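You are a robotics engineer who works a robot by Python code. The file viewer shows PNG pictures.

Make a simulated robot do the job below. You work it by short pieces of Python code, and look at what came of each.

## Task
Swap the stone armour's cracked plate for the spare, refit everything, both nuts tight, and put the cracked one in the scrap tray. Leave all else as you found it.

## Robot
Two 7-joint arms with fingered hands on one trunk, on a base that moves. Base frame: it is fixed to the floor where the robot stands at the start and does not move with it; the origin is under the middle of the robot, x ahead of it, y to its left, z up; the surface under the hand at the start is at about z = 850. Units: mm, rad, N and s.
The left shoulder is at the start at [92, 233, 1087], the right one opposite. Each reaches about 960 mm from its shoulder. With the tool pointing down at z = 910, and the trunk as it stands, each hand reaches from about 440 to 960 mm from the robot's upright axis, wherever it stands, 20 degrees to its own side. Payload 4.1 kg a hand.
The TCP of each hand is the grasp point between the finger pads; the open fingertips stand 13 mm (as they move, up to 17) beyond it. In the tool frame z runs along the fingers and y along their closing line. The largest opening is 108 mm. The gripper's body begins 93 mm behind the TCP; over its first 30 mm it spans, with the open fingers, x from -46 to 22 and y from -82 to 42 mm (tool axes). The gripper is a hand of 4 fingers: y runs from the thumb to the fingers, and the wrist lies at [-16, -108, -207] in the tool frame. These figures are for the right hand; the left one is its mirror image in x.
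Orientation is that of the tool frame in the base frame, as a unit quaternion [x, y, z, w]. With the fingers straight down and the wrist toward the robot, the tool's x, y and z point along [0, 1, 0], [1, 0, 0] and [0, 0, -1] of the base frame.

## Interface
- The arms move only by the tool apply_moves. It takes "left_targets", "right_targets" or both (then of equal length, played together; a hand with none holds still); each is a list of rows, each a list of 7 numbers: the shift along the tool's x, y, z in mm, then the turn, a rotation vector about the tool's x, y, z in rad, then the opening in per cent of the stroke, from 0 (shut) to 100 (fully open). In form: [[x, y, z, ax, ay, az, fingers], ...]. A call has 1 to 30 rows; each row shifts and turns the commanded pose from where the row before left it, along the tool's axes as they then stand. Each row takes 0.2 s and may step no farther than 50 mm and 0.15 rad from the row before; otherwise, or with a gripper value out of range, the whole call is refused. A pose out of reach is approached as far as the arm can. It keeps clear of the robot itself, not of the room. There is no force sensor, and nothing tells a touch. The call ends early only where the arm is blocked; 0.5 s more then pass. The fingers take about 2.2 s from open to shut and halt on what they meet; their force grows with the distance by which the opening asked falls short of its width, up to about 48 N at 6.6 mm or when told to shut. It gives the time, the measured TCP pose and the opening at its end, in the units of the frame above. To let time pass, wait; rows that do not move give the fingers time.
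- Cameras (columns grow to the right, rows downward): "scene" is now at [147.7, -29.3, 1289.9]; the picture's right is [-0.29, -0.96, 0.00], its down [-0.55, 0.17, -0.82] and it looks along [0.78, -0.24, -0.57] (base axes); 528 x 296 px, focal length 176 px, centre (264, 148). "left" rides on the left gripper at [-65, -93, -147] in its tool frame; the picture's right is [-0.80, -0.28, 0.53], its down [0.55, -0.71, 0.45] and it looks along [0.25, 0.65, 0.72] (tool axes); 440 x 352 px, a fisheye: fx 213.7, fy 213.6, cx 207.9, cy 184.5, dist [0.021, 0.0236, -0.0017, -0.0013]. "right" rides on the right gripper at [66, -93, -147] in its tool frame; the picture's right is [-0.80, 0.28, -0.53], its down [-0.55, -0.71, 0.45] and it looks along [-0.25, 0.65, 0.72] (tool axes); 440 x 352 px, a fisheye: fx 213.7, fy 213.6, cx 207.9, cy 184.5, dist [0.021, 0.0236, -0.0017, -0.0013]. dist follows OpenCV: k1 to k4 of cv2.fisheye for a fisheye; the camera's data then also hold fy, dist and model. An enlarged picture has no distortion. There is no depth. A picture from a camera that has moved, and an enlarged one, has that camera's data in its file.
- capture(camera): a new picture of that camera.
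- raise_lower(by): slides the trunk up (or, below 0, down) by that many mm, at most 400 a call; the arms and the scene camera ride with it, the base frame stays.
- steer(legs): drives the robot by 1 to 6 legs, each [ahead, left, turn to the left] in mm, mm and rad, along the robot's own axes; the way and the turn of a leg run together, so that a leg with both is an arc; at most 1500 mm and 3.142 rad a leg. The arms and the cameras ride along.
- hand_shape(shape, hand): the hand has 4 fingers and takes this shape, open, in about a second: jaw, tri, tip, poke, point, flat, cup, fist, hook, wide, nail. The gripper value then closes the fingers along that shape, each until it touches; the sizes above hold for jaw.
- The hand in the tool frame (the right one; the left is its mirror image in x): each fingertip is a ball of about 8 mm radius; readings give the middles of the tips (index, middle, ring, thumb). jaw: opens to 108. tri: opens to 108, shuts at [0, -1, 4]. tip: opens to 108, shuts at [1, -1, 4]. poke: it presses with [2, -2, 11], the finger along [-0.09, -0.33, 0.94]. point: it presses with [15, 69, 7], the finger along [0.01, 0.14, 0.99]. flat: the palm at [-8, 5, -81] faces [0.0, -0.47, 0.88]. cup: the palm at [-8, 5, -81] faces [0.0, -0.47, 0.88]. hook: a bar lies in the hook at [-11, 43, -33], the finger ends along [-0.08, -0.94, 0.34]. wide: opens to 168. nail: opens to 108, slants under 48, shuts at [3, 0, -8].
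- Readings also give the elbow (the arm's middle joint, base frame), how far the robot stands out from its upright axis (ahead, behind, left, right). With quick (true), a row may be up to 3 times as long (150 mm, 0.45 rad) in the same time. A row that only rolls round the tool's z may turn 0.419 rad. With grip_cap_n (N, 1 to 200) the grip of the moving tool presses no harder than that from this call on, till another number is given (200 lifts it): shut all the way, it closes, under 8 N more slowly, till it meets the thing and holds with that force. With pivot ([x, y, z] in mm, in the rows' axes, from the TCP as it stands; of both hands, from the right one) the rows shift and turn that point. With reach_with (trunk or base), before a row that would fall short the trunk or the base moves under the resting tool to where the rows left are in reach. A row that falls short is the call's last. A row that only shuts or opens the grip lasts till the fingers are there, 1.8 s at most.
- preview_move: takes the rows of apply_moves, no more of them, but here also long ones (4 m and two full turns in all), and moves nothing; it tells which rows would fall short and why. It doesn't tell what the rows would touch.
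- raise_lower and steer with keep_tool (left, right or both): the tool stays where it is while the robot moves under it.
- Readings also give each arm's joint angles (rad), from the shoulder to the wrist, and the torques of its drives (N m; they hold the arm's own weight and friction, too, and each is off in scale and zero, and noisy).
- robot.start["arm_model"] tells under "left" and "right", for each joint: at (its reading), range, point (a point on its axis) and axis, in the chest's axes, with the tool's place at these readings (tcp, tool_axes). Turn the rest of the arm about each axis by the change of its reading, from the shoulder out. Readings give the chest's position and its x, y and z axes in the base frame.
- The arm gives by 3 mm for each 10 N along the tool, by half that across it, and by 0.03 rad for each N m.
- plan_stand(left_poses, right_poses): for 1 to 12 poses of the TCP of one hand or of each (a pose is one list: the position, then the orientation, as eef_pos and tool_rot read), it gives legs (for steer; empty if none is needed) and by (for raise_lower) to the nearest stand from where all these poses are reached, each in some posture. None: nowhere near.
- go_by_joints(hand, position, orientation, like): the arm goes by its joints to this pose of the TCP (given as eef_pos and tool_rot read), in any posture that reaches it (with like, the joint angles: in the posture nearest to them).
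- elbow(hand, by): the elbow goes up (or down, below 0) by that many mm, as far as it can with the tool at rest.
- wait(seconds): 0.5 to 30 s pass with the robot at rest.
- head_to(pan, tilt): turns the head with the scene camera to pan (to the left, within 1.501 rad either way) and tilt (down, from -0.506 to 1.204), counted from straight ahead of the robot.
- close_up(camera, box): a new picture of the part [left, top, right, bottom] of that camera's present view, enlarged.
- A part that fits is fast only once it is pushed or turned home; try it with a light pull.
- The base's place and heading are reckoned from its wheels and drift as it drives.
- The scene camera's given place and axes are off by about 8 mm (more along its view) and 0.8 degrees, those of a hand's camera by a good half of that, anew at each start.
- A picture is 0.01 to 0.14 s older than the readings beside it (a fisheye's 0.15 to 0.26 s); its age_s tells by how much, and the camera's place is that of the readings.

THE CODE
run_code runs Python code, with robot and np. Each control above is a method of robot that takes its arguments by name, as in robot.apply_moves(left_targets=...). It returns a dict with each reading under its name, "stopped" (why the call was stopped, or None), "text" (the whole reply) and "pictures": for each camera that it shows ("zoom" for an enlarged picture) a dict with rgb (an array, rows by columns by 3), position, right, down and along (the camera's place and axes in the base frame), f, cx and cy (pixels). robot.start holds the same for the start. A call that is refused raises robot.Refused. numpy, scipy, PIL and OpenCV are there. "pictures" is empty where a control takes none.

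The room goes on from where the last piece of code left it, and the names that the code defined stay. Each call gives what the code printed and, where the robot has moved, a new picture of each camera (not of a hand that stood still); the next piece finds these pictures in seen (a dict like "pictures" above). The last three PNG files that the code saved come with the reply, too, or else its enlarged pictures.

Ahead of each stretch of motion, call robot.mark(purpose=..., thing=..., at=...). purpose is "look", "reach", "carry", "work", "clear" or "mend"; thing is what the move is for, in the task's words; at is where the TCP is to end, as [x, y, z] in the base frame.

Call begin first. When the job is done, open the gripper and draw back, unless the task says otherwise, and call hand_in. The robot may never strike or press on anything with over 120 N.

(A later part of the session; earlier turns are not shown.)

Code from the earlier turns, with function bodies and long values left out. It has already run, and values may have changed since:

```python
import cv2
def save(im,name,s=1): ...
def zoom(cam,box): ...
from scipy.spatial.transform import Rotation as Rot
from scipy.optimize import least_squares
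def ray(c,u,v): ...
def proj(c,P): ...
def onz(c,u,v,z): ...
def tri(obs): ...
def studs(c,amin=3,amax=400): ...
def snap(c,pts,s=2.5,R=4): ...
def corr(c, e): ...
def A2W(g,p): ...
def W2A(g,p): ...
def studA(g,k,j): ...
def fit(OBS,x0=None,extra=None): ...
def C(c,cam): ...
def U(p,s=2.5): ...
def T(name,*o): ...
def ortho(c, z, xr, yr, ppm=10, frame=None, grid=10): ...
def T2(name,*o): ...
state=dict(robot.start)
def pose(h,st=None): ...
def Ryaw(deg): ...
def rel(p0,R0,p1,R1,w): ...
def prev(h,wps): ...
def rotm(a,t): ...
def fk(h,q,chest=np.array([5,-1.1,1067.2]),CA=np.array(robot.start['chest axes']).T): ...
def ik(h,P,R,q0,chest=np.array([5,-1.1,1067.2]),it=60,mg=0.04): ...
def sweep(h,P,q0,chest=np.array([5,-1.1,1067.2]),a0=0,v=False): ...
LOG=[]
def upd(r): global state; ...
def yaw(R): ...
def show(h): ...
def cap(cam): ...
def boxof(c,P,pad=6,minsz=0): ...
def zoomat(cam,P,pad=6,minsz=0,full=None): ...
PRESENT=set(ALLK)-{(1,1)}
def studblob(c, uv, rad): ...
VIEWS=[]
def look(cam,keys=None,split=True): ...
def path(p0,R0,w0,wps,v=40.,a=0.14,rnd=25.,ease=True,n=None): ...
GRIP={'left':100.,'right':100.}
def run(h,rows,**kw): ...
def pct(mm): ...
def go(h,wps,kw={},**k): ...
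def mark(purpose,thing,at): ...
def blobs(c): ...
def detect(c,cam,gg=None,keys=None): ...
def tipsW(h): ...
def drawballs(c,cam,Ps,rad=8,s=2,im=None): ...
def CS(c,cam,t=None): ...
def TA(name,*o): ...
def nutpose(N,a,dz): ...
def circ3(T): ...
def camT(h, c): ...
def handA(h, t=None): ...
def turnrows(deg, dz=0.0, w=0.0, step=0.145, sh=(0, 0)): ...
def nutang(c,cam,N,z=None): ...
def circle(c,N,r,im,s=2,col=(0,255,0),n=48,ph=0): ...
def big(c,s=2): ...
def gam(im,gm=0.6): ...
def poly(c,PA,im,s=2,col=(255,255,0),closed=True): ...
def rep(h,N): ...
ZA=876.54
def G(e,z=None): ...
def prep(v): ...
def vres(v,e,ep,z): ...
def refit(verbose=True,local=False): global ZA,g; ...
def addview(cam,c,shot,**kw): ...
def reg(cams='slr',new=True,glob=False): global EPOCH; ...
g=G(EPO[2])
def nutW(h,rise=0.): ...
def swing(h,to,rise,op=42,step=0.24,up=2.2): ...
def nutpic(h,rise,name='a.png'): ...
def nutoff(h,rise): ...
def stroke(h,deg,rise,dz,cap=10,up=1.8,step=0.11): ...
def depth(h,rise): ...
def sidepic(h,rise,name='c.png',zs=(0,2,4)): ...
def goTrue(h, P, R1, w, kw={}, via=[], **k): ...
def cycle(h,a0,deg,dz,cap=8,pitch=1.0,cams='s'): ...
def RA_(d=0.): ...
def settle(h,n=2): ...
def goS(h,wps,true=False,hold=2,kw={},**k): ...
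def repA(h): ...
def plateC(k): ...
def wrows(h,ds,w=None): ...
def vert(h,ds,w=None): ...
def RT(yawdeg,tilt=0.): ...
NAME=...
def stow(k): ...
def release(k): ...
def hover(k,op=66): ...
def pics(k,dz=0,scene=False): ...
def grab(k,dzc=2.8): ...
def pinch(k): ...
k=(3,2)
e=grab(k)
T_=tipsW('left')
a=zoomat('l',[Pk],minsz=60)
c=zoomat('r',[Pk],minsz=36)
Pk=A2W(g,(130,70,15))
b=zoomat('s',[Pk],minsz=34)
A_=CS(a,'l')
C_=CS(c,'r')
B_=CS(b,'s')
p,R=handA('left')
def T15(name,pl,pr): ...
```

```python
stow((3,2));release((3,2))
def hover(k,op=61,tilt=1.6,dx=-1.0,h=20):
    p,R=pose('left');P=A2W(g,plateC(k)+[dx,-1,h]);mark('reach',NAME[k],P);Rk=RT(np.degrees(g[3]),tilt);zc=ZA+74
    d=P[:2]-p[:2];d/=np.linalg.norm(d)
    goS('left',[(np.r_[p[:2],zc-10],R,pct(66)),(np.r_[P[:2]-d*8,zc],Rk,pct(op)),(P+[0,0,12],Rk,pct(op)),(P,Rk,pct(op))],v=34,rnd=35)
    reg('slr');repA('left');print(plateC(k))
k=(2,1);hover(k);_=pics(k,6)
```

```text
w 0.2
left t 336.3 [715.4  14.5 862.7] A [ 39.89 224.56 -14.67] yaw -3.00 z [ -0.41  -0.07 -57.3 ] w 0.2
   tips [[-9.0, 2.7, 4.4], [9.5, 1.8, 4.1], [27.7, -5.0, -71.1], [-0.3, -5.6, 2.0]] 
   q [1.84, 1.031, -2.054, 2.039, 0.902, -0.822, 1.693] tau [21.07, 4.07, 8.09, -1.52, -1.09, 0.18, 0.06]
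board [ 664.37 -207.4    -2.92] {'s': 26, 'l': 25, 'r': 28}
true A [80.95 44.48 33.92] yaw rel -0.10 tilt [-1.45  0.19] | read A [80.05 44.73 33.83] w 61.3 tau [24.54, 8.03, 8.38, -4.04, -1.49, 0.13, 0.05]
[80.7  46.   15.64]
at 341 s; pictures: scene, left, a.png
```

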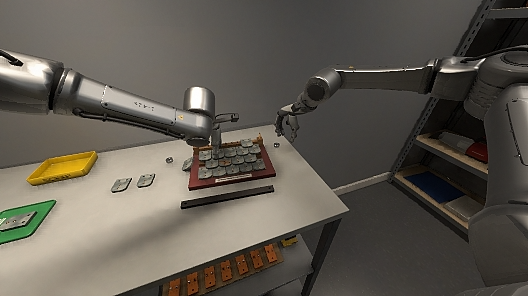

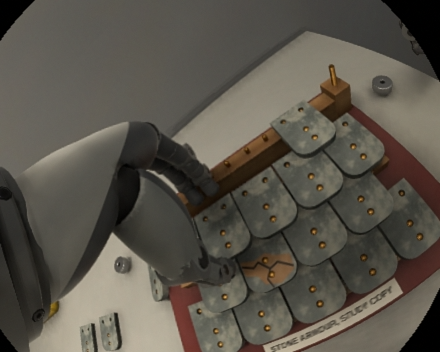

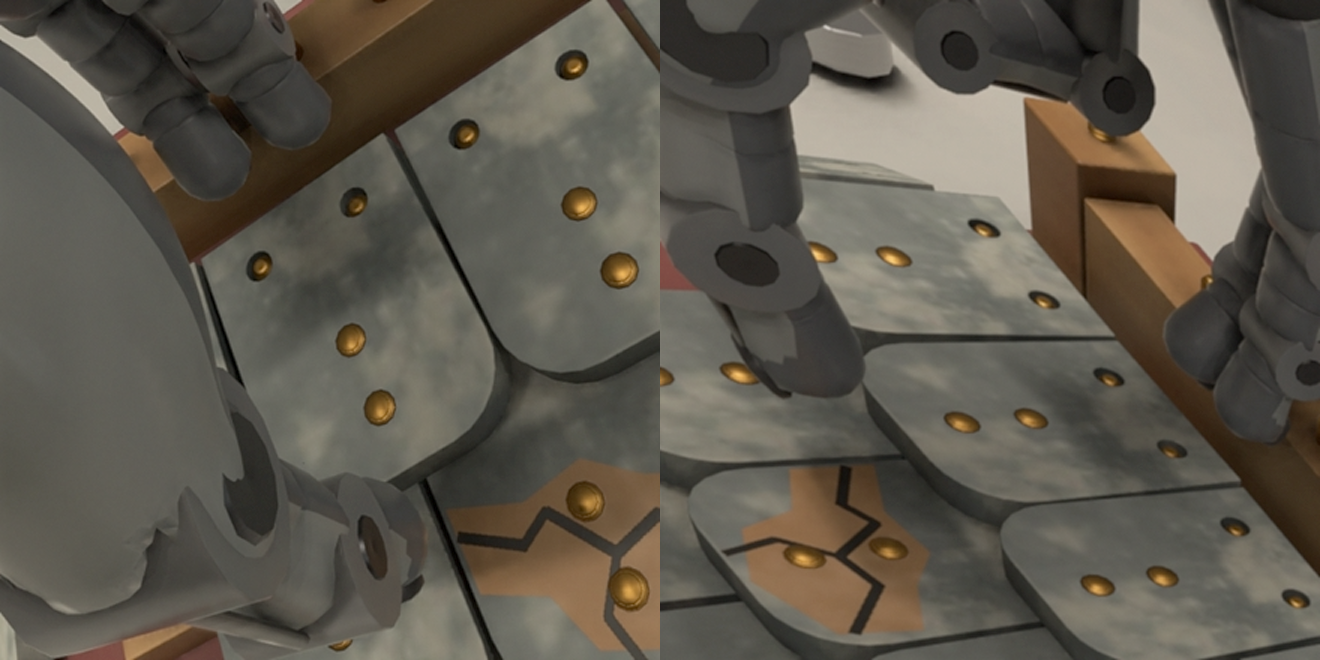

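```python
Pk=A2W(g,(70,145,-5))
b=zoomat('s',[Pk],minsz=34);save(gam(big(b),.8),'b.png')
a=zoomat('l',[Pk],minsz=90);save(gam(big(a),.8),'a.png')
c=zoomat('r',[Pk],minsz=34);save(gam(big(c),.8),'c.png')
```

```text
at 341 s; pictures: b.png, a.png, c.png
```

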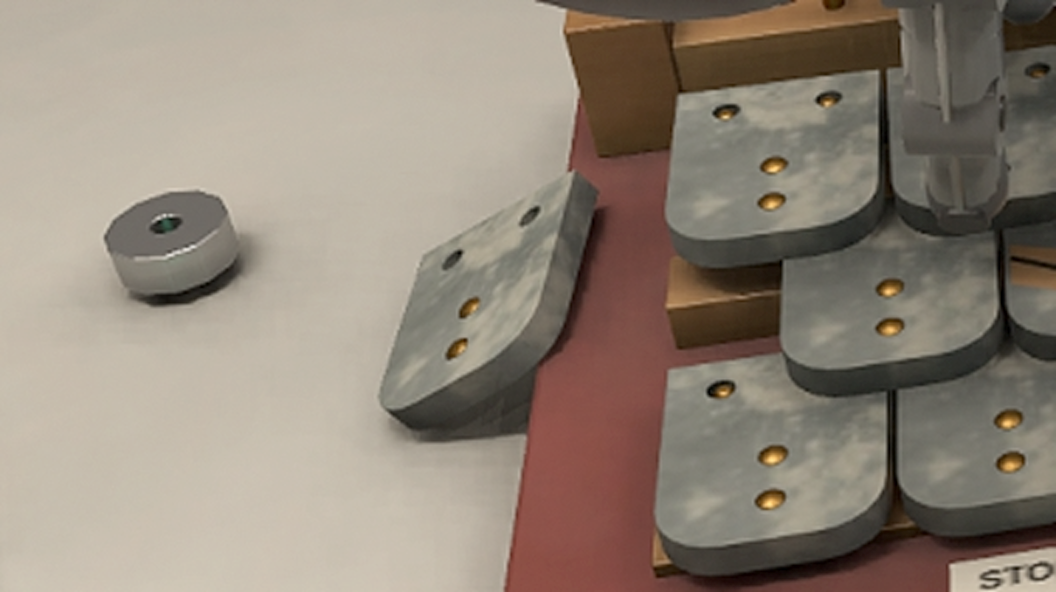

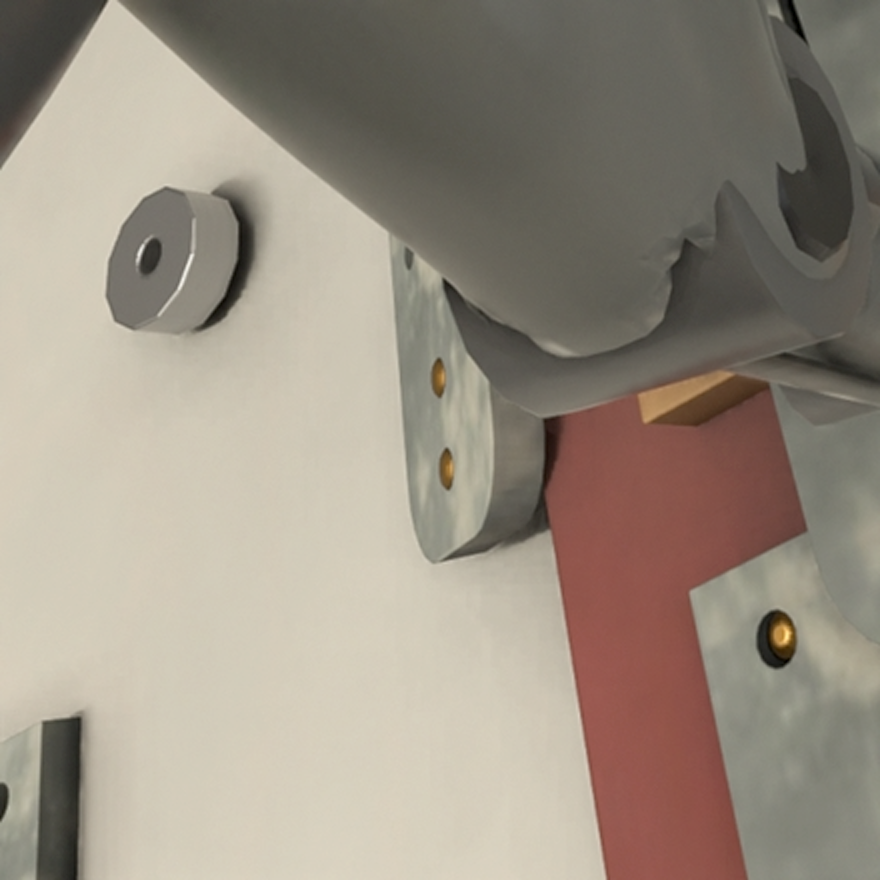

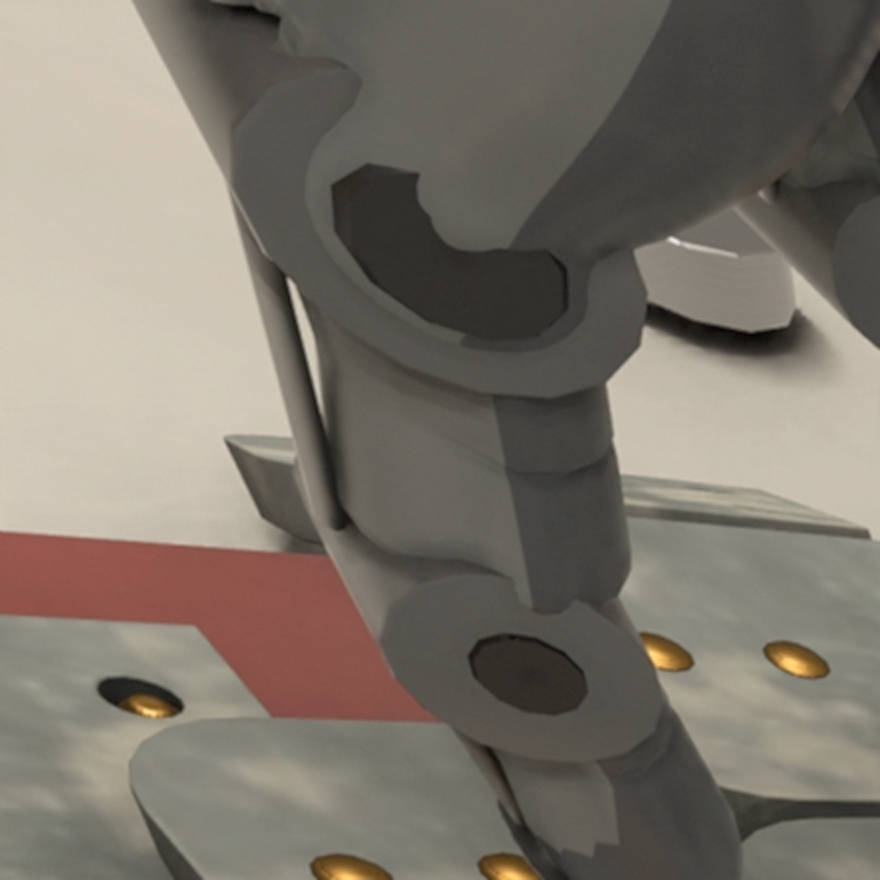

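```python
T_=tipsW('left')
a=zoomat('l',[T_[3]+[0,0,-3]],minsz=44);c=zoomat('r',[T_[3]+[0,0,-2]],minsz=26);b=zoomat('s',[T_[3]],minsz=10,pad=0)
def gridim(im,st=50):
    im=im.copy()
    for x in range(0,im.shape[1],st):cv2.line(im,(x,0),(x,6),(255,255,0),1);cv2.putText(im,str(x),(x+1,16),0,.35,(255,255,0),1)
    for y in range(0,im.shape[0],st):cv2.line(im,(0,y),(6,y),(255,255,0),1);cv2.putText(im,str(y),(8,y+3),0,.35,(255,255,0),1)
    return im
save(gam(np.hstack([big(a,1.5),big(c,1.5)]),.55),'a.png')
a2=zoomat('l',[T_[0]],minsz=44);c2=zoomat('r',[T_[0]],minsz=24)
save(gam(np.hstack([big(a2,1.5),big(c2,1.5)]),.55),'b.png')
print(state['left_fingertips'])
```

```text
[[-9.4, 37.7, 4.9], [9.1, 39.7, 3.9], [27.1, -7.5, -60.2], [4.4, -39.0, 3.1]]
at 341 s; pictures: a.png, b.png
```

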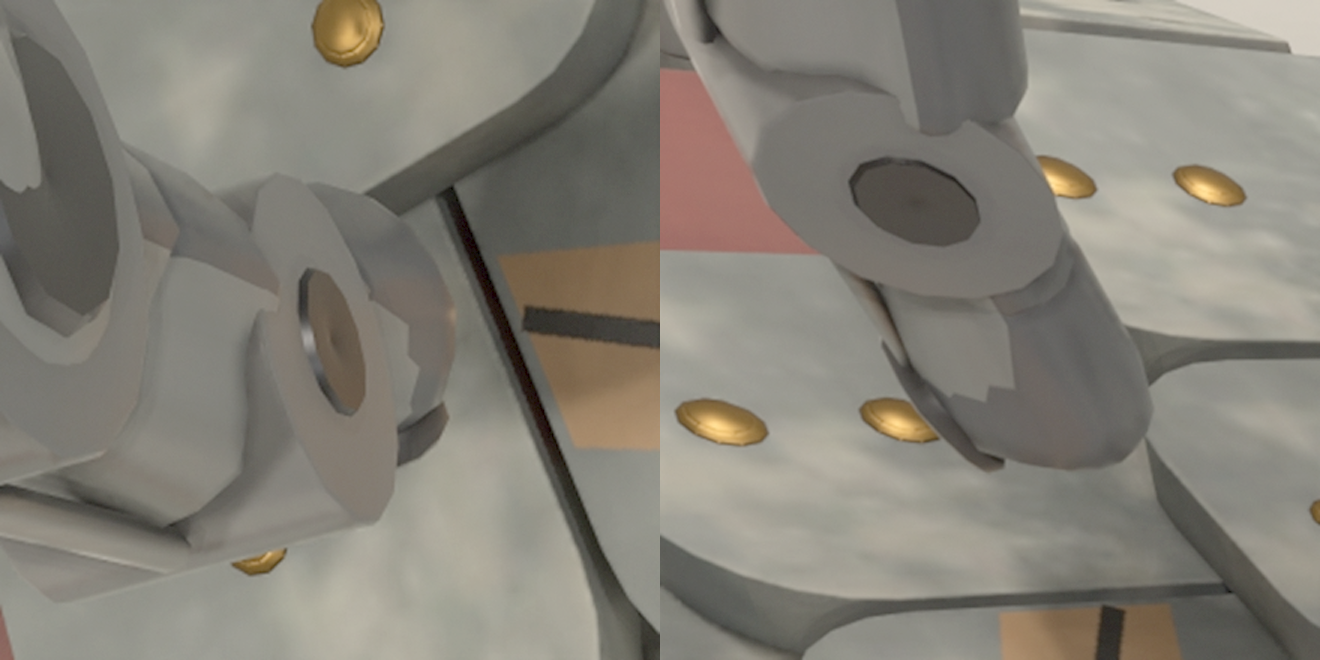

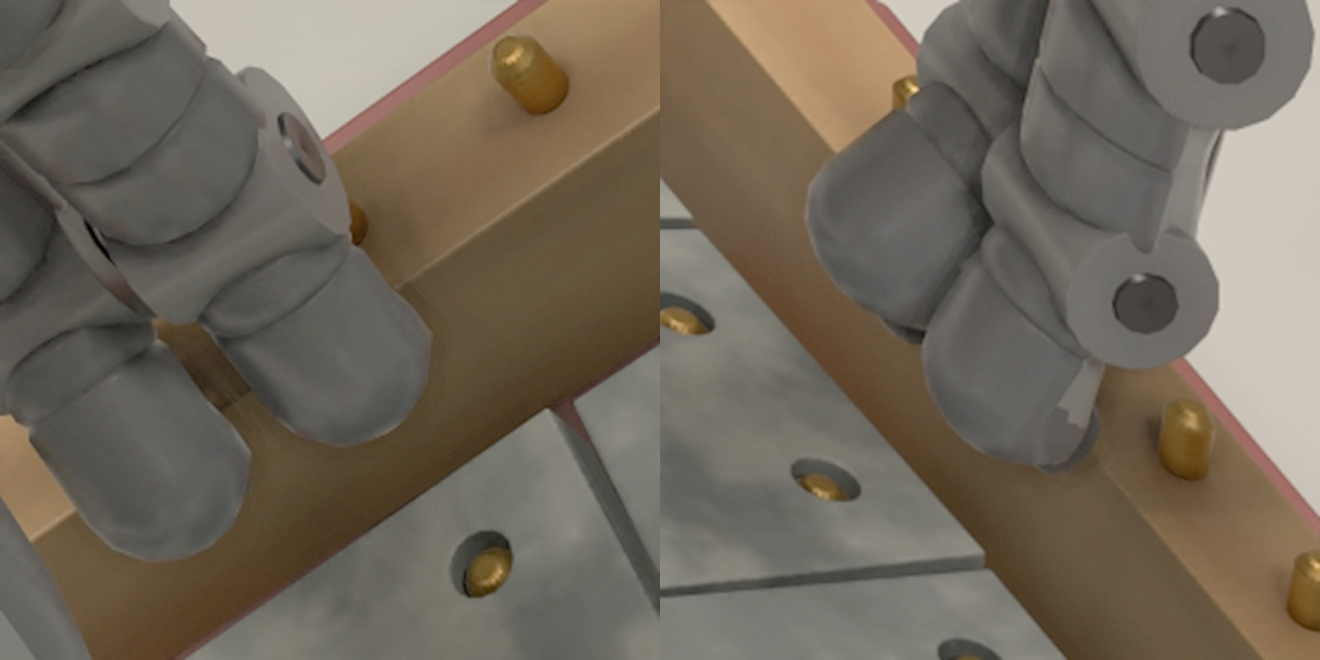

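```python
p,R=handA('left')
def sph(obs,x0):
    rays=[ray(c,*U(q,1.5)) for c,qs in obs for q in qs]
    s=least_squares(lambda x:[np.linalg.norm(np.cross(x[:3]-o,d))-x[3] for o,d in rays],np.r_[x0,8]);print('centre tool',R.inv().apply(s.x[:3]-p),'r',s.x[3],'res',s.fun);return s.x
sh=lambda L:[(u-660,v) for u,v in L]
A_=CS(a,'l');C_=CS(c,'r')
sph([(A_,[(310,182),(372,197),(425,245),(455,315),(450,370)]),(C_,sh([(1143,365),(1153,410),(1140,448),(1110,467),(1050,468)]))],T_[3])
T15('thumb DIP',(334,342),(915,203));T15('nail corner',(447,420),(992,470))
A_=CS(a2,'l');C_=CS(c2,'r')
sph([(A_,[(265,400),(300,436),(345,446),(392,432),(425,390),(431,345)]),(C_,sh([(924,340),(930,385),(955,430),(1000,460),(1040,466)]))],T_[0])
sph([(A_,[(75,515),(110,548),(160,561),(210,545),(245,500),(250,460)]),(C_,sh([(812,190),(808,225),(830,280),(870,310)]))],T_[1])
T15('pin top',(511,55),(1312,565));T15('hole',(481,564),(825,480));T15('corner',(551,410),(985,553))
for q in [(400,290),(650,115)]:print('batten edge',W2A(g,onz(A_,*U(q,1.5),ZA+15.66)))
for q in [(1100,465),(1250,652),(830,145)]:print('batten edge',W2A(g,onz(C_,*U((q[0]-660,q[1]),1.5),ZA+15.66)))
```

```text
centre tool [  4.42 -39.59   5.21] r 8.581777254934208 res [-0.06 -0.1  -0.13  0.15  0.07  0.01  0.08  0.16  0.06 -0.24]
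thumb DIP A [33.01 38.97 51.45] tool [ -5.56 -48.36 -16.32] [0.0, 0.0]
nail corner A [35.58 46.35 21.1 ] tool [  1.76 -45.03  13.97] [0.7, 0.7]
centre tool [-9.05 36.93  6.86] r 7.399667980605563 res [-0.06  0.2   0.26  0.36  0.2   0.1  -0.06 -0.46 -0.28 -0.21 -0.05]
centre tool [10.07 38.19  6.78] r 7.959896786405866 res [ 0.07  0.06  0.19  0.27  0.2   0.06 -0.23 -0.11  0.04 -0.55]
pin top A [135.96  11.48  23.9 ] tool [-32.92  55.3    8.55] [0.1, 0.1]
hole A [99.25 34.5  16.61] tool [-9.98 18.75 16.82] [0.1, 0.1]
corner A [108.26  23.7   16.73] tool [-20.76  27.78  16.44] [0.3, 0.3]
batten edge [128.33  31.49  15.66]
batten edge [128.63   4.82  15.66]
batten edge [129.2   35.76  15.66]
batten edge [128.22   9.    15.66]
batten edge [129.44  81.91  15.66]
at 341 s; pictures: none, as the robot has not moved
```

```python
def plateC(k):return studA(g,k,0)+[4.7,0,0.1]
def grab(k,dzc=3.2,dx=-1.0,tilt=1.8,op=60):
    PC=plateC(k);P=A2W(g,PC+[dx,-1,dzc]);Rk=RT(np.degrees(g[3]),tilt);mark('reach',NAME[k],P)
    goS('left',[(P+[0,0,10],Rk,GRIP['left']),(P,Rk,GRIP['left'])],true=True,v=5,hold=1)
    reg('slr');pa=repA('left');print(pa-PC,state['left_fingertips']);return pa-PC
k=(2,1);e=grab(k);_=pics(k,0)
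```

```text
board [ 664.28 -207.57   -2.89] {'s': 26, 'l': 25, 'r': 27}
true A [79.27 42.41 22.63] yaw rel 0.01 tilt [-1.37  0.17] | read A [78.25 43.07 22.83] w 60.8 tau [20.39, 6.78, 5.04, -3.19, -0.58, -0.35, 0.13]
[-1.43 -3.59  6.49] [[-9.4, 37.7, 4.9], [8.7, 35.1, 3.4], [27.1, -7.5, -60.2], [4.1, -37.9, 2.5]]
at 342 s; pictures: scene, left, a.png
```

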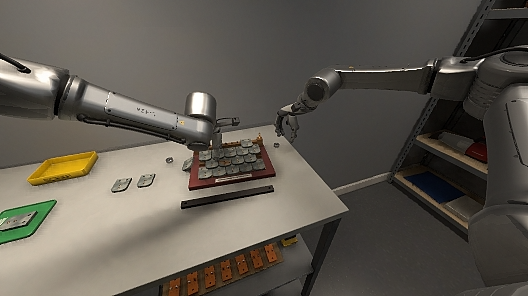

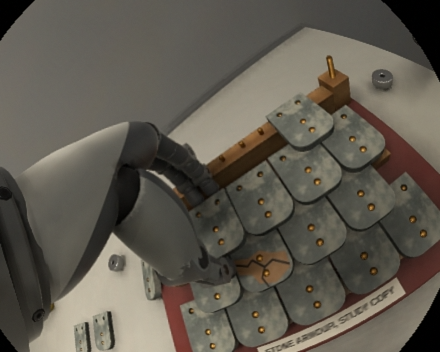

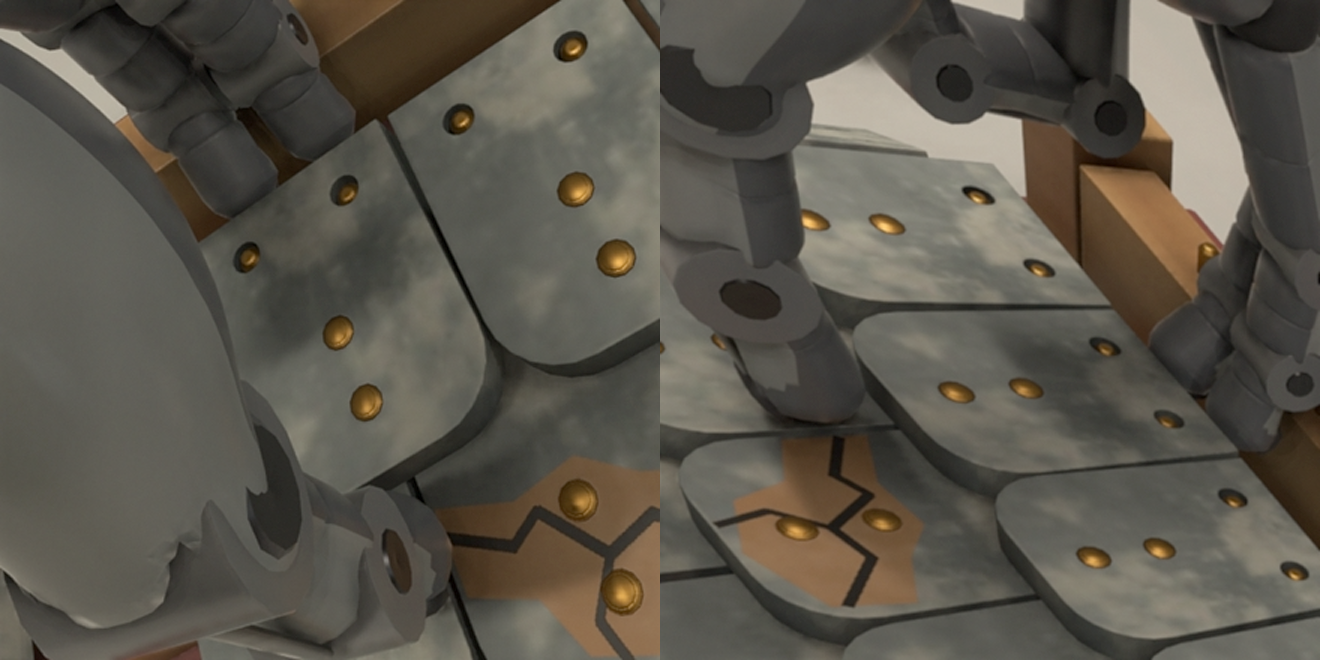

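```python
mark('reach',NAME[k],pose('left')[0])
run('left',[[0,0,0,0,0,0,0]],grip_cap_n=4.5);reg('sl');repA('left');print(state['left_fingertips'])
run('left',vert('left',(-1.5,-1.5,0)));reg('slr');repA('left');print(state['left_fingertips'])
_=pics(k,0)
```

```text
board [ 663.38 -207.7    -2.93] {'s': 26, 'l': 26}
true A [81.29 43.79 23.62] yaw rel -0.29 tilt [-1.64  0.35] | read A [80.49 43.67 22.83] w 52.8 tau [21.18, 7.74, 5.82, -2.58, -0.54, -0.46, 0.12]
[[-8.6, 34.6, 3.7], [9.0, 34.7, 4.0], [27.0, -7.8, -64.9], [3.2, -34.9, 3.0]]
board [ 663.81 -207.84   -2.9 ] {'s': 26, 'l': 26, 'r': 27}
true A [81.32 43.62 23.5 ] yaw rel -0.28 tilt [-1.63  0.49] | read A [80.19 43.55 22.63] w 52.7 tau [18.6, 5.36, 4.76, -1.18, -0.03, -0.1, 0.16]
[[-10.3, 34.1, 3.3], [9.0, 34.7, 4.0], [27.0, -6.1, -69.1], [3.2, -34.9, 3.0]]
at 345 s; pictures: scene, left, a.png
```

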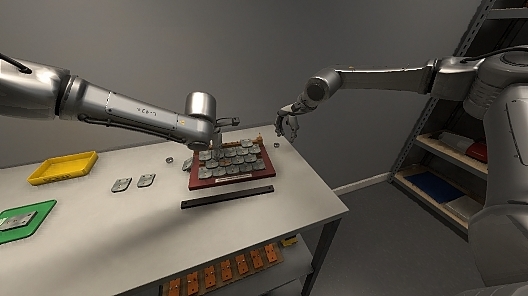

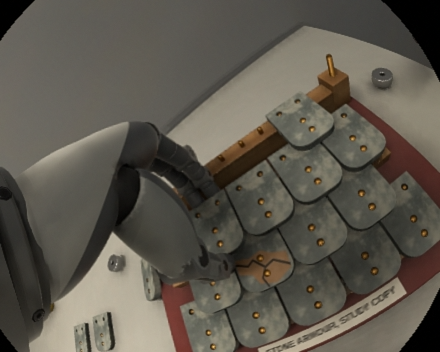

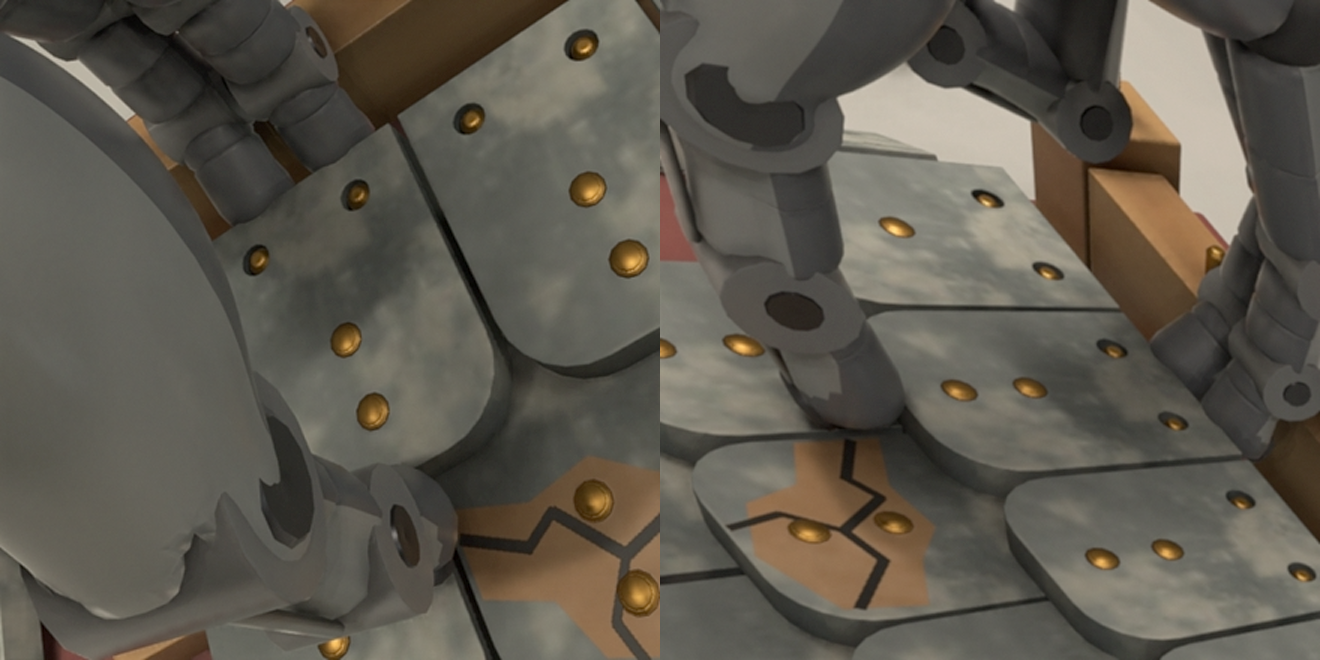

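```python
run('left',vert('left',(-2.5,-2.5,0)));reg('slr');repA('left');print(state['left_fingertips'])
a,c=pics(k,0)
```

```text
board [ 664.12 -207.87   -2.91] {'s': 26, 'l': 25, 'r': 27}
true A [80.1  44.24 22.88] yaw rel -0.02 tilt [-1.82  0.24] | read A [79.65 43.87 22.53] w 53.0 tau [13.95, 2.97, 1.61, 0.34, 0.92, -0.18, -0.13]
[[-10.3, 34.1, 3.3], [9.0, 34.7, 4.0], [27.0, -6.1, -69.1], [2.6, -34.6, 2.7]]
at 345 s; pictures: scene, a.png
```

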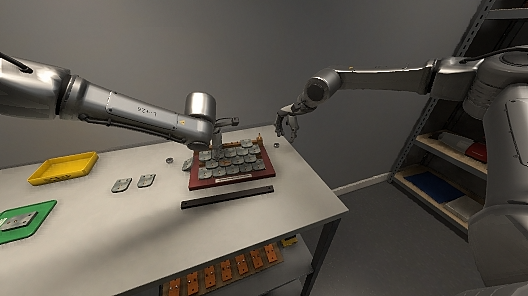

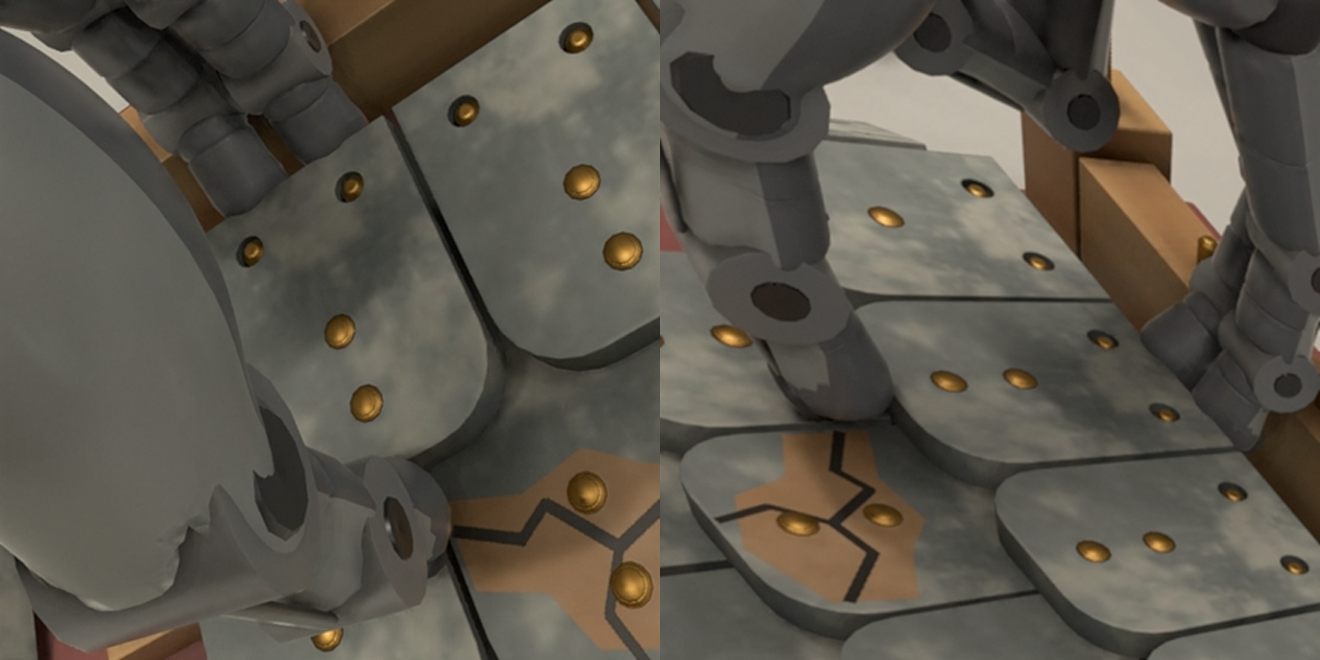

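```python
def wrench(st,st0,h='left'):
    q=np.array(st[h+'_joint angles']);p,Rt,pts,axs=fk(h,q)
    J=np.vstack([np.cross(axs,(p-pts)/1000).T,axs.T]);dt=np.array(st[h+'_joint torques'])-np.array(st0[h+'_joint torques'])
    w=1/np.array([.8,.8,.6,.5,.2,.2,.1]);best=[]
    for y in (-45,-20,0,20,45):
        r=Rt@np.array([0,y,12])/1000;Jp=np.cross(axs,(p/1000+r-pts/1000));F,*_=np.linalg.lstsq(Jp*w[:,None],dt*w,rcond=None);best.append((y,F.round(1),round(float(np.linalg.norm((Jp@F-dt)*w)),2)))
    return best
st0=[s for s in LOG if abs(s['time']-341)<0.7][-1];print(st0['time'],st0['left_joint torques'])
for b_ in wrench(state,st0):print(b_)
a_=[s for s in LOG if s['time']==292.8][-1];b0=[s for s in LOG if s['time']==291.3][-1]
for b_ in wrench(a_,b0):print('pick1',b_)
T_=tipsW('left')
c=zoomat('r',[T_[3]+[0,0,-6]],minsz=22);c2=zoomat('r',[T_[0]+[4,0,-3]],minsz=22)
save(gam(np.hstack([big(c,1.5),big(c2,1.5)]),.55),'a.png')
b=zoomat('s',[T_[3]],minsz=12,pad=0);save(gam(big(b,2),.6),'b.png')
```

```text
340.8 [24.54, 8.03, 8.38, -4.04, -1.49, 0.13, 0.05]
(-45, array([ -2.9,   1.2, -19.2]), 3.4)
(-20, array([ -1.9,   1.3, -18.6]), 2.32)
(0, array([ -1.2,   1.3, -18.1]), 1.69)
(20, array([ -0.6,   1.2, -17.6]), 1.5)
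(45, array([  0.2,   1. , -17. ]), 1.93)
pick1 (-45, array([-2.7,  1. , -9.6]), 0.81)
pick1 (-20, array([-2.1,  0.9, -9.4]), 0.87)
pick1 (0, array([-1.7,  0.7, -9.2]), 1.16)
pick1 (20, array([-1.3,  0.6, -9. ]), 1.51)
pick1 (45, array([-0.7,  0.3, -8.8]), 1.94)
at 345 s; pictures: a.png, b.png
```

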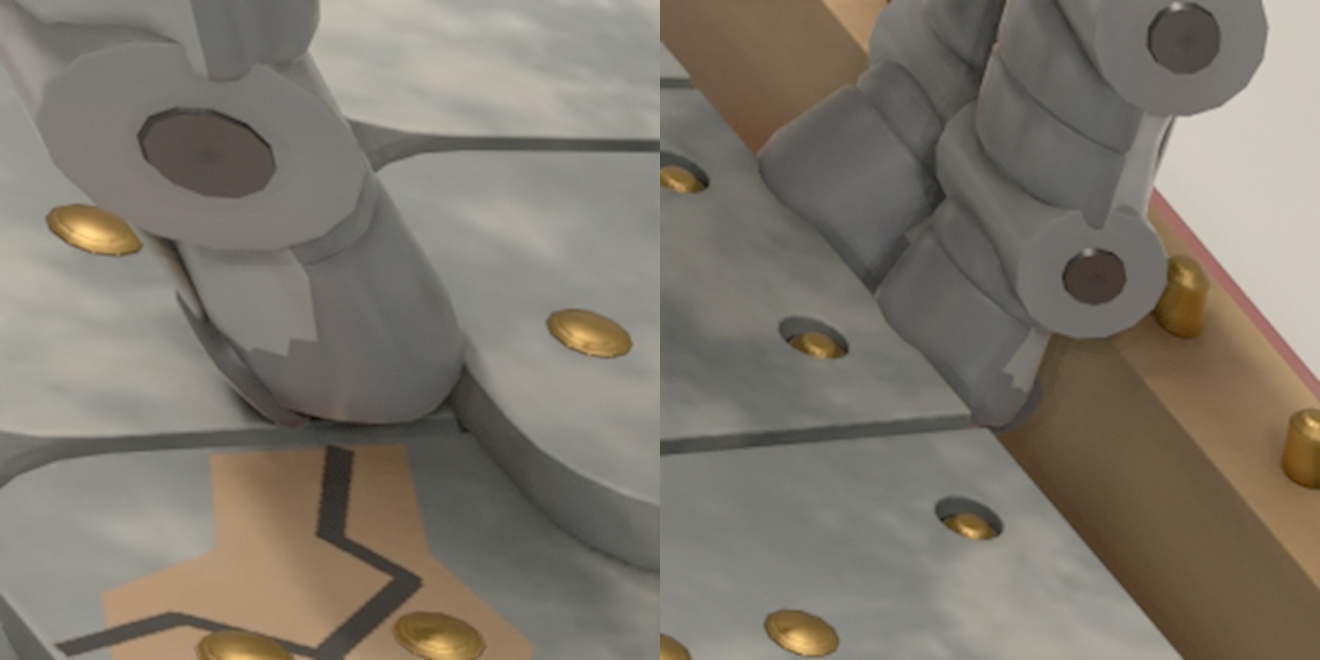

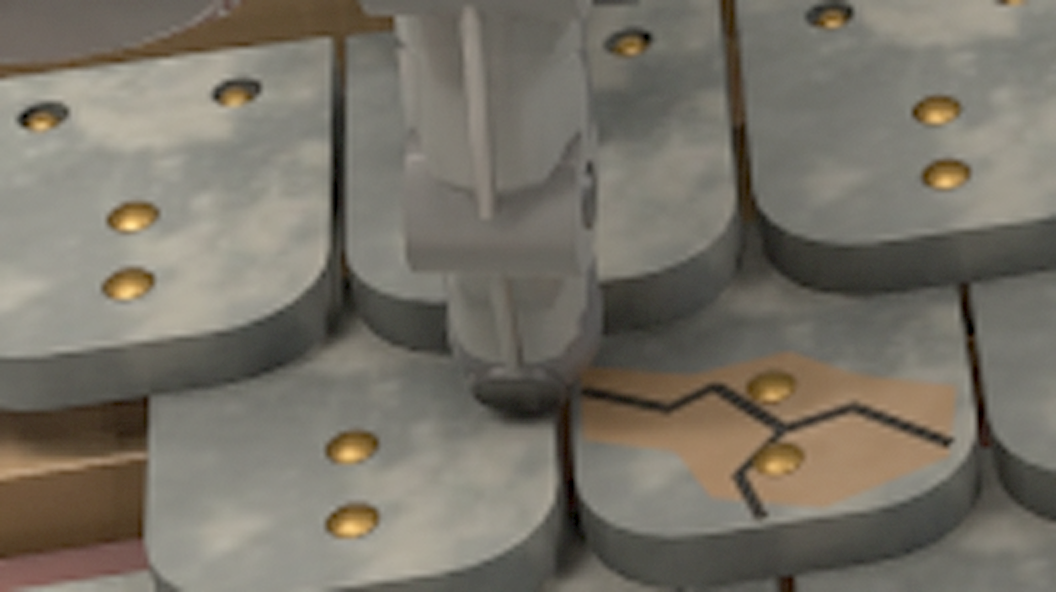

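```python
mark('reach',NAME[k],pose('left')[0])
run('left',[[0,0,-3.5,0,0,0,pct(56.5)],[0,0,0,0.016,0,0,pct(56.5)],[0,0,0,0.016,0,0,pct(56.5)],[0,0,0,0,0,0,pct(56.5)]],pivot=[3,-36,12]);reg('sl');repA('left');print(state['left_fingertips'])
run('left',[[0,0,0,0,0,0,0]],grip_cap_n=4.5);reg('slr');repA('left');print(state['left_fingertips'])
for b_ in wrench(state,st0):print(b_)
a,c=pics(k,0)
```

```text
board [ 663.67 -207.77   -2.96] {'s': 26, 'l': 25}
true A [81.53 43.15 22.9 ] yaw rel -0.05 tilt [-2.52  0.12] | read A [81.02 43.01 21.83] w 55.9 tau [17.41, 6.0, 3.46, -2.49, -0.08, -0.1, 0.08]
[[-11.0, 36.1, 4.1], [8.1, 32.9, 2.7], [27.0, -6.1, -69.1], [3.9, -35.7, 3.5]]
board [ 664.1  -207.6    -2.88] {'s': 26, 'l': 26, 'r': 27}
true A [81.43 42.26 22.54] yaw rel -0.35 tilt [-2.48  0.45] | read A [80.97 42.41 22.13] w 53.8 tau [16.69, 5.67, 3.26, -1.63, 0.29, -0.1, 0.16]
[[-8.8, 33.6, 4.0], [9.6, 33.8, 4.1], [27.3, -7.8, -60.1], [2.7, -35.1, 2.7]]
(-45, array([ -0. ,   0.1, -14.7]), 4.64)
(-20, array([  0.7,   0.4, -14.3]), 3.88)
(0, array([  1.2,   0.5, -13.9]), 3.31)
(20, array([  1.6,   0.7, -13.4]), 2.81)
(45, array([  2. ,   0.7, -12.9]), 2.3)
at 347 s; pictures: scene, a.png
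```

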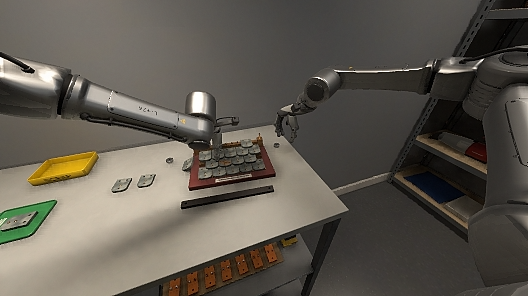

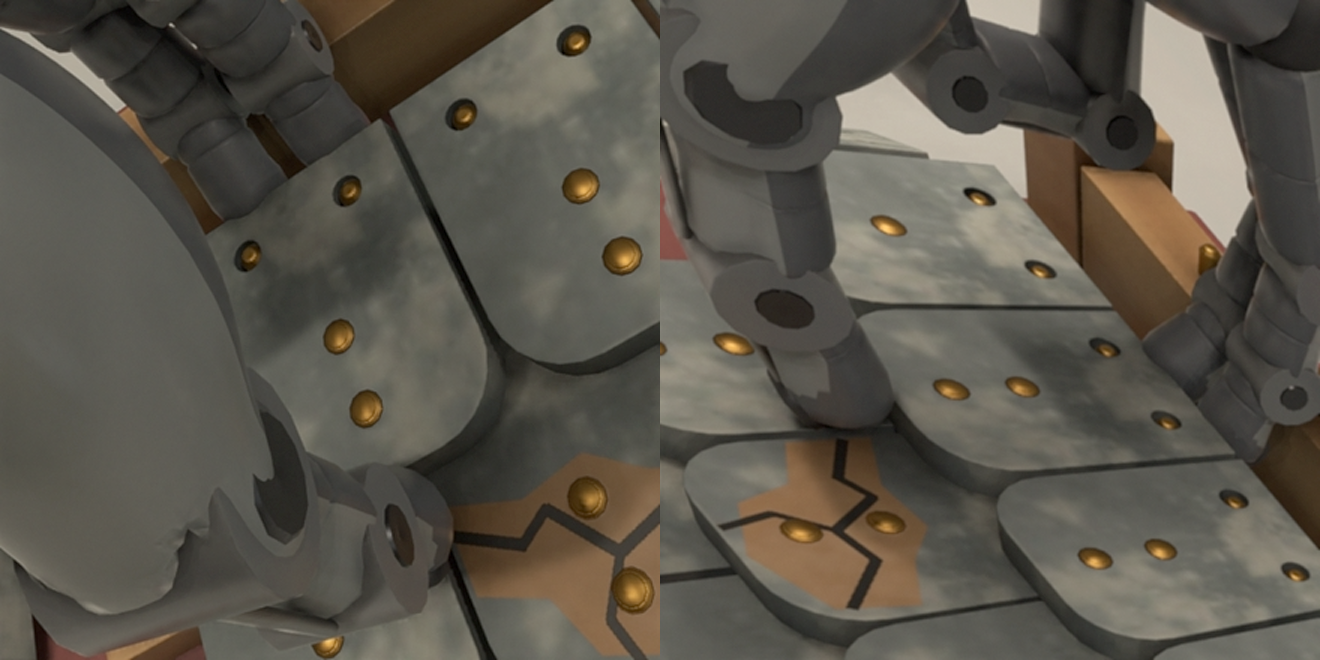

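```python
PRESENT.discard(k);mark('carry',NAME[k],pose('left')[0]+[0,0,13])
run('left',vert('left',(4,4,3,3,3,3,2,0)));reg('slr');repA('left');print(state['left_fingertips'])
PF=np.array([[-4.7,0,0.],[-17.7,0,0.],[18.9,11,0],[18.9,-11,0]])  # plate frame: back stud, front stud, left hole, right hole (x back, y left)
def holefit(c,P,ex,ey,r=3.0,rng=2.0):
    # centre of the hole's rim: search shifts in the plate plane for the strongest dark-inside edge
    gr=cv2.GaussianBlur(c['rgb'].astype(np.float32).mean(2),(0,0),0.8);t=np.linspace(0,2*np.pi,48,endpoint=False);D=np.outer(np.cos(t),ex)+np.outer(np.sin(t),ey)
    def samp(Q):
        uv=proj(c,Q).astype(np.float32);return cv2.remap(gr,uv[:,0][None],uv[:,1][None],cv2.INTER_LINEAR)[0]
    def sc(dx,dy):
        Q=P+dx*ex+dy*ey;o=samp(Q+(r+.35)*D);i=samp(Q+(r-.35)*D);d=(o-i)/(o+i+10);return np.mean(np.clip(np.abs(d)*.3+d*.7,-.05,.12))
    b=max(((sc(x,y),x,y) for x in np.arange(-rng,rng+.01,.25) for y in np.arange(-rng,rng+.01,.25)))
    b=max(((sc(x,y),x,y) for x in b[1]+np.arange(-.25,.26,.05) for y in b[2]+np.arange(-.25,.26,.05)))
    return proj(c,P+b[1]*ex+b[2]*ey)[0],b[0]
def plateobs(c,P0,R0):
    # features in one camera given a rough plate pose
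    out=[];ex,ey=R0.apply([1,0,0]),R0.apply([0,1,0]);B=blobs(c);H,W=c['rgb'].shape[:2]
    Q=P0+R0.apply(PF);uv=proj(c,Q);a=proj(c,Q[0]+ex)[0]-uv[0];b=proj(c,Q[0]+ey)[0]-uv[0];s=np.sqrt(abs(a[0]*b[1]-a[1]*b[0]));sh=[]
    for i in (0,1):
        if len(B)==0:break
        d=np.linalg.norm(B[:,:2]-uv[i],axis=1)/s;d[(B[:,2]<0.5*np.pi*9*s*s)|(B[:,2]>1.7*np.pi*9*s*s)]=99
        if d.min()<6:out.append((i,B[d.argmin(),:2],s));sh.append(np.linalg.solve(np.stack([a,b],1),B[d.argmin(),:2]-uv[i]))
    sh=np.mean(sh,0) if sh else np.zeros(2)
    for i in (2,3):
        if 4*s<uv[i,0]<W-4*s and 4*s<uv[i,1]<H-4*s:
            q,scv=holefit(c,Q[i]+sh[0]*ex+sh[1]*ey,ex,ey)
            if scv>0.045:out.append((i,q,s))
    return out
def platefit(cams,P0,R0,prior=(3,.05),flat=False):
    for it in range(2):
        O=[(c,plateobs(c,P0,R0)) for c in cams]
        def res(x):
            R1=R0*Rot.from_rotvec(x[3:]);r=[((proj(c,P0+x[:3]+R1.apply(PF[i]))[0]-q)/s/0.15) for c,L in O for i,q,s in L]
            pr=np.r_[x[:2]/10,x[2]/(0.02 if flat else prior[0]),x[3:5]/(1e-4 if flat else prior[1]),x[5]/.3];return np.concatenate(r+[pr])
        s_=least_squares(res,np.zeros(6),loss='soft_l1',f_scale=2);P0=P0+s_.x[:3];R0=R0*Rot.from_rotvec(s_.x[3:])
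    return P0,R0,O,float(np.sqrt(np.mean(s_.fun[:-6]**2))*0.15)
tt=np.linspace(0,np.pi/2,7)
OUT=np.array([(28,22,0),(28,-22,0)]+[(-15-13*np.sin(t),-9-13*np.cos(t),0) for t in tt]+[(-15-13*np.cos(t),9+13*np.sin(t),0) for t in tt])
def drawplate(c,P,R,L=(),s=1.5,pins=()):
    im=gam(big(c,s),.75)
    def pl(Q,col,closed=True):cv2.polylines(im,[(((proj(c,Q)+.5)*s-.5)*16).astype(np.int32)],closed,col,1,cv2.LINE_AA,4)
    t=np.linspace(0,2*np.pi,30);D=np.stack([np.cos(t),np.sin(t),0*t],1)
    pl(P+R.apply(OUT),(0,255,255))
    for i in range(4):pl(P+R.apply(PF[i]+3*D),(0,255,0) if any(l[0]==i for l in L) else (255,0,0))
    for Q in pins:pl(Q+1.2*D,(255,0,255))
    return im
P2T=Rot.from_matrix(np.array([[0,1,0],[1,0,0],[0,0,-1.]]))  # plate axes in the tool frame
INH=(np.array([1.,-0.8,6.5]),Rot.from_rotvec([-0.035,0,0])*P2T)
def inhand(cams='lr',name='a.png',guess=None,pins=()):
    global INH
    p,R=handA('left') if any(v['shot']==('l',state['time']) for v in VIEWS) else pose('left')
    gs=guess or INH;P0=p+R.apply(gs[0]);R0=R*gs[1]
    cs=[CS(zoomat(cam,P0+R0.apply(OUT),pad=7),cam) for cam in cams]
    P1,R1,O,rms=platefit(cs,P0,R0);INH=(R.inv().apply(P1-p),R.inv()*R1)
    eA=(Rot.from_euler('z',-g[3])*R1).as_euler('xyz',degrees=True)
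    print('plate in tool',INH[0],'rot',np.degrees((INH[1]*P2T.inv()).as_rotvec()),'front/back edge z',(INH[0]+INH[1].apply([-28,0,0]))[2].round(2),(INH[0]+INH[1].apply([28,0,0]))[2].round(2),'| A',W2A(g,P1),'roll,pitch,yaw',eA,'rms %.2f'%rms,[len(L) for c,L in O])
    save(np.hstack([drawplate(c,P1,R1,L,pins=pins) for c,L in O if c['rgb'].shape[0]==440]),name);return P1,R1
_=inhand()
```

```text
board [ 664.76 -207.65   -2.9 ] {'s': 26, 'l': 25, 'r': 25}
true A [79.19 45.35 37.5 ] yaw rel 0.02 tilt [-3.93  0.24] | read A [78.7  44.48 36.73] w 27.9 tau [24.76, 7.41, 8.37, -4.21, -1.5, 0.11, 0.09]
[[-9.3, 22.3, 3.6], [9.4, 22.3, 3.2], [27.3, -7.8, -60.1], [0.8, -21.5, 2.9]]
plate in tool [ 1.59 -1.57  6.57] rot [-2.   -0.02 -1.02] front/back edge z 7.55 5.59 | A [77.18 46.94 31.05] roll,pitch,yaw [0.07 1.94 1.03] rms 0.00 [1, 0]
at 350 s; pictures: scene, left, a.png
```

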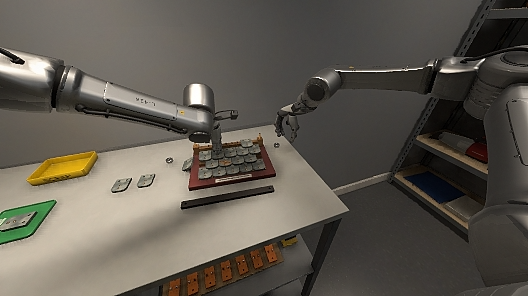

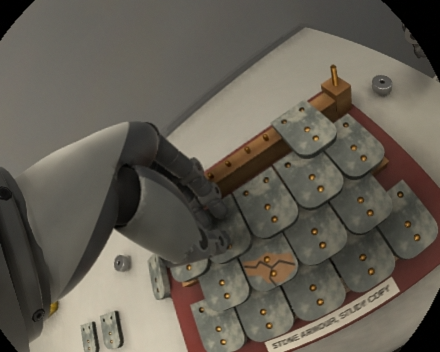

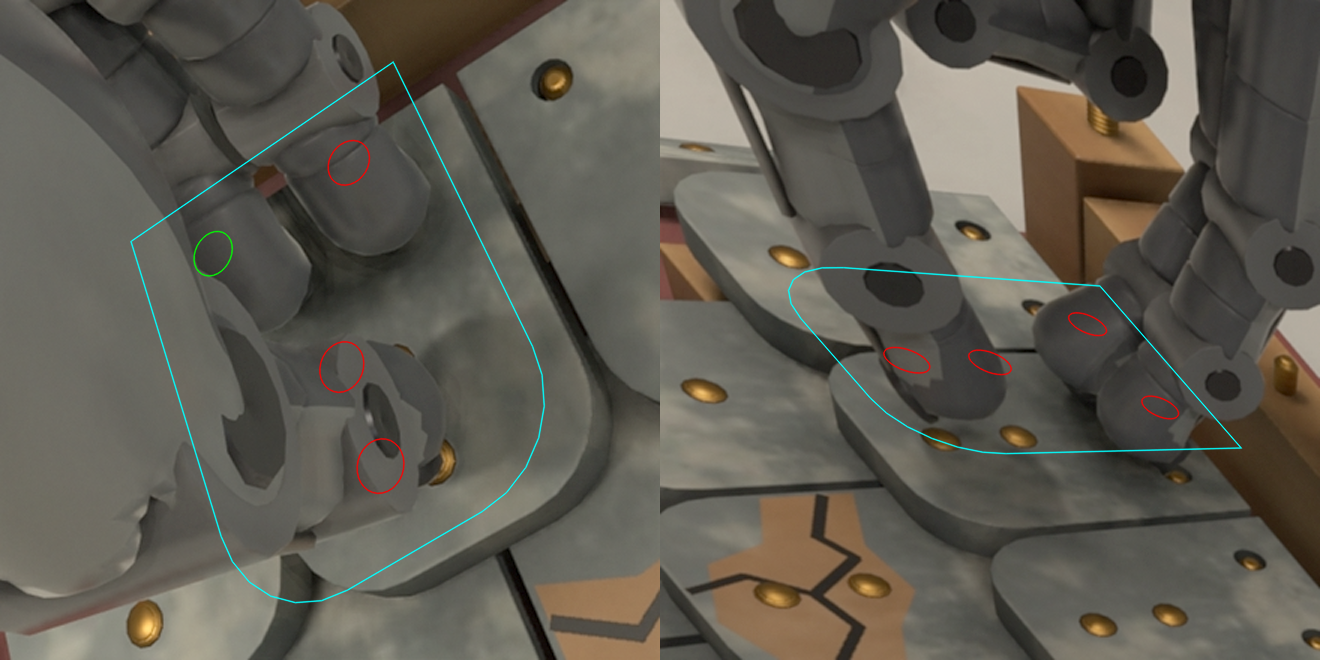

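```python
PRESENT.add((2,1));INH=(np.array([1.,-0.8,6.5]),Rot.from_rotvec([-0.035,0,0])*P2T)
mark('mend',NAME[k],pose('left')[0]+[0,0,16])
run('left',[r_[:6]+[w_] for r_,w_ in zip(vert('left',(8,8)),(pct(40),pct(55)))])
upd(robot.hand_shape(shape='tip',hand='left'));GRIP['left']=100.
reg('slr');repA('left');print(state['left_fingertips'])
T_=tipsW('left')
a=zoomat('l',[T_[3]+[0,0,-3]],minsz=44);c=zoomat('r',[T_[3]+[0,0,-2]],minsz=30)
save(gam(np.hstack([big(a,1.5),big(c,1.5)]),.55),'a.png')
c2=zoomat('r',T_,pad=14);save(gam(big(c2,2),.6),'b.png')
```

```text
board [ 664.38 -207.38   -2.87] {'s': 28, 'l': 24, 'r': 28}
true A [79.83 45.23 51.34] yaw rel -0.01 tilt [-3.98  0.18] | read A [79.07 45.   51.73] w 99.3 tau [24.84, 7.56, 8.29, -4.41, -1.47, 0.14, 0.06]
[[-1.2, 60.0, 3.1], [9.9, -4.1, -49.3], [27.3, -7.8, -60.1], [7.5, -61.0, 1.6]]
at 359 s; pictures: scene, left, a.png, b.png
```

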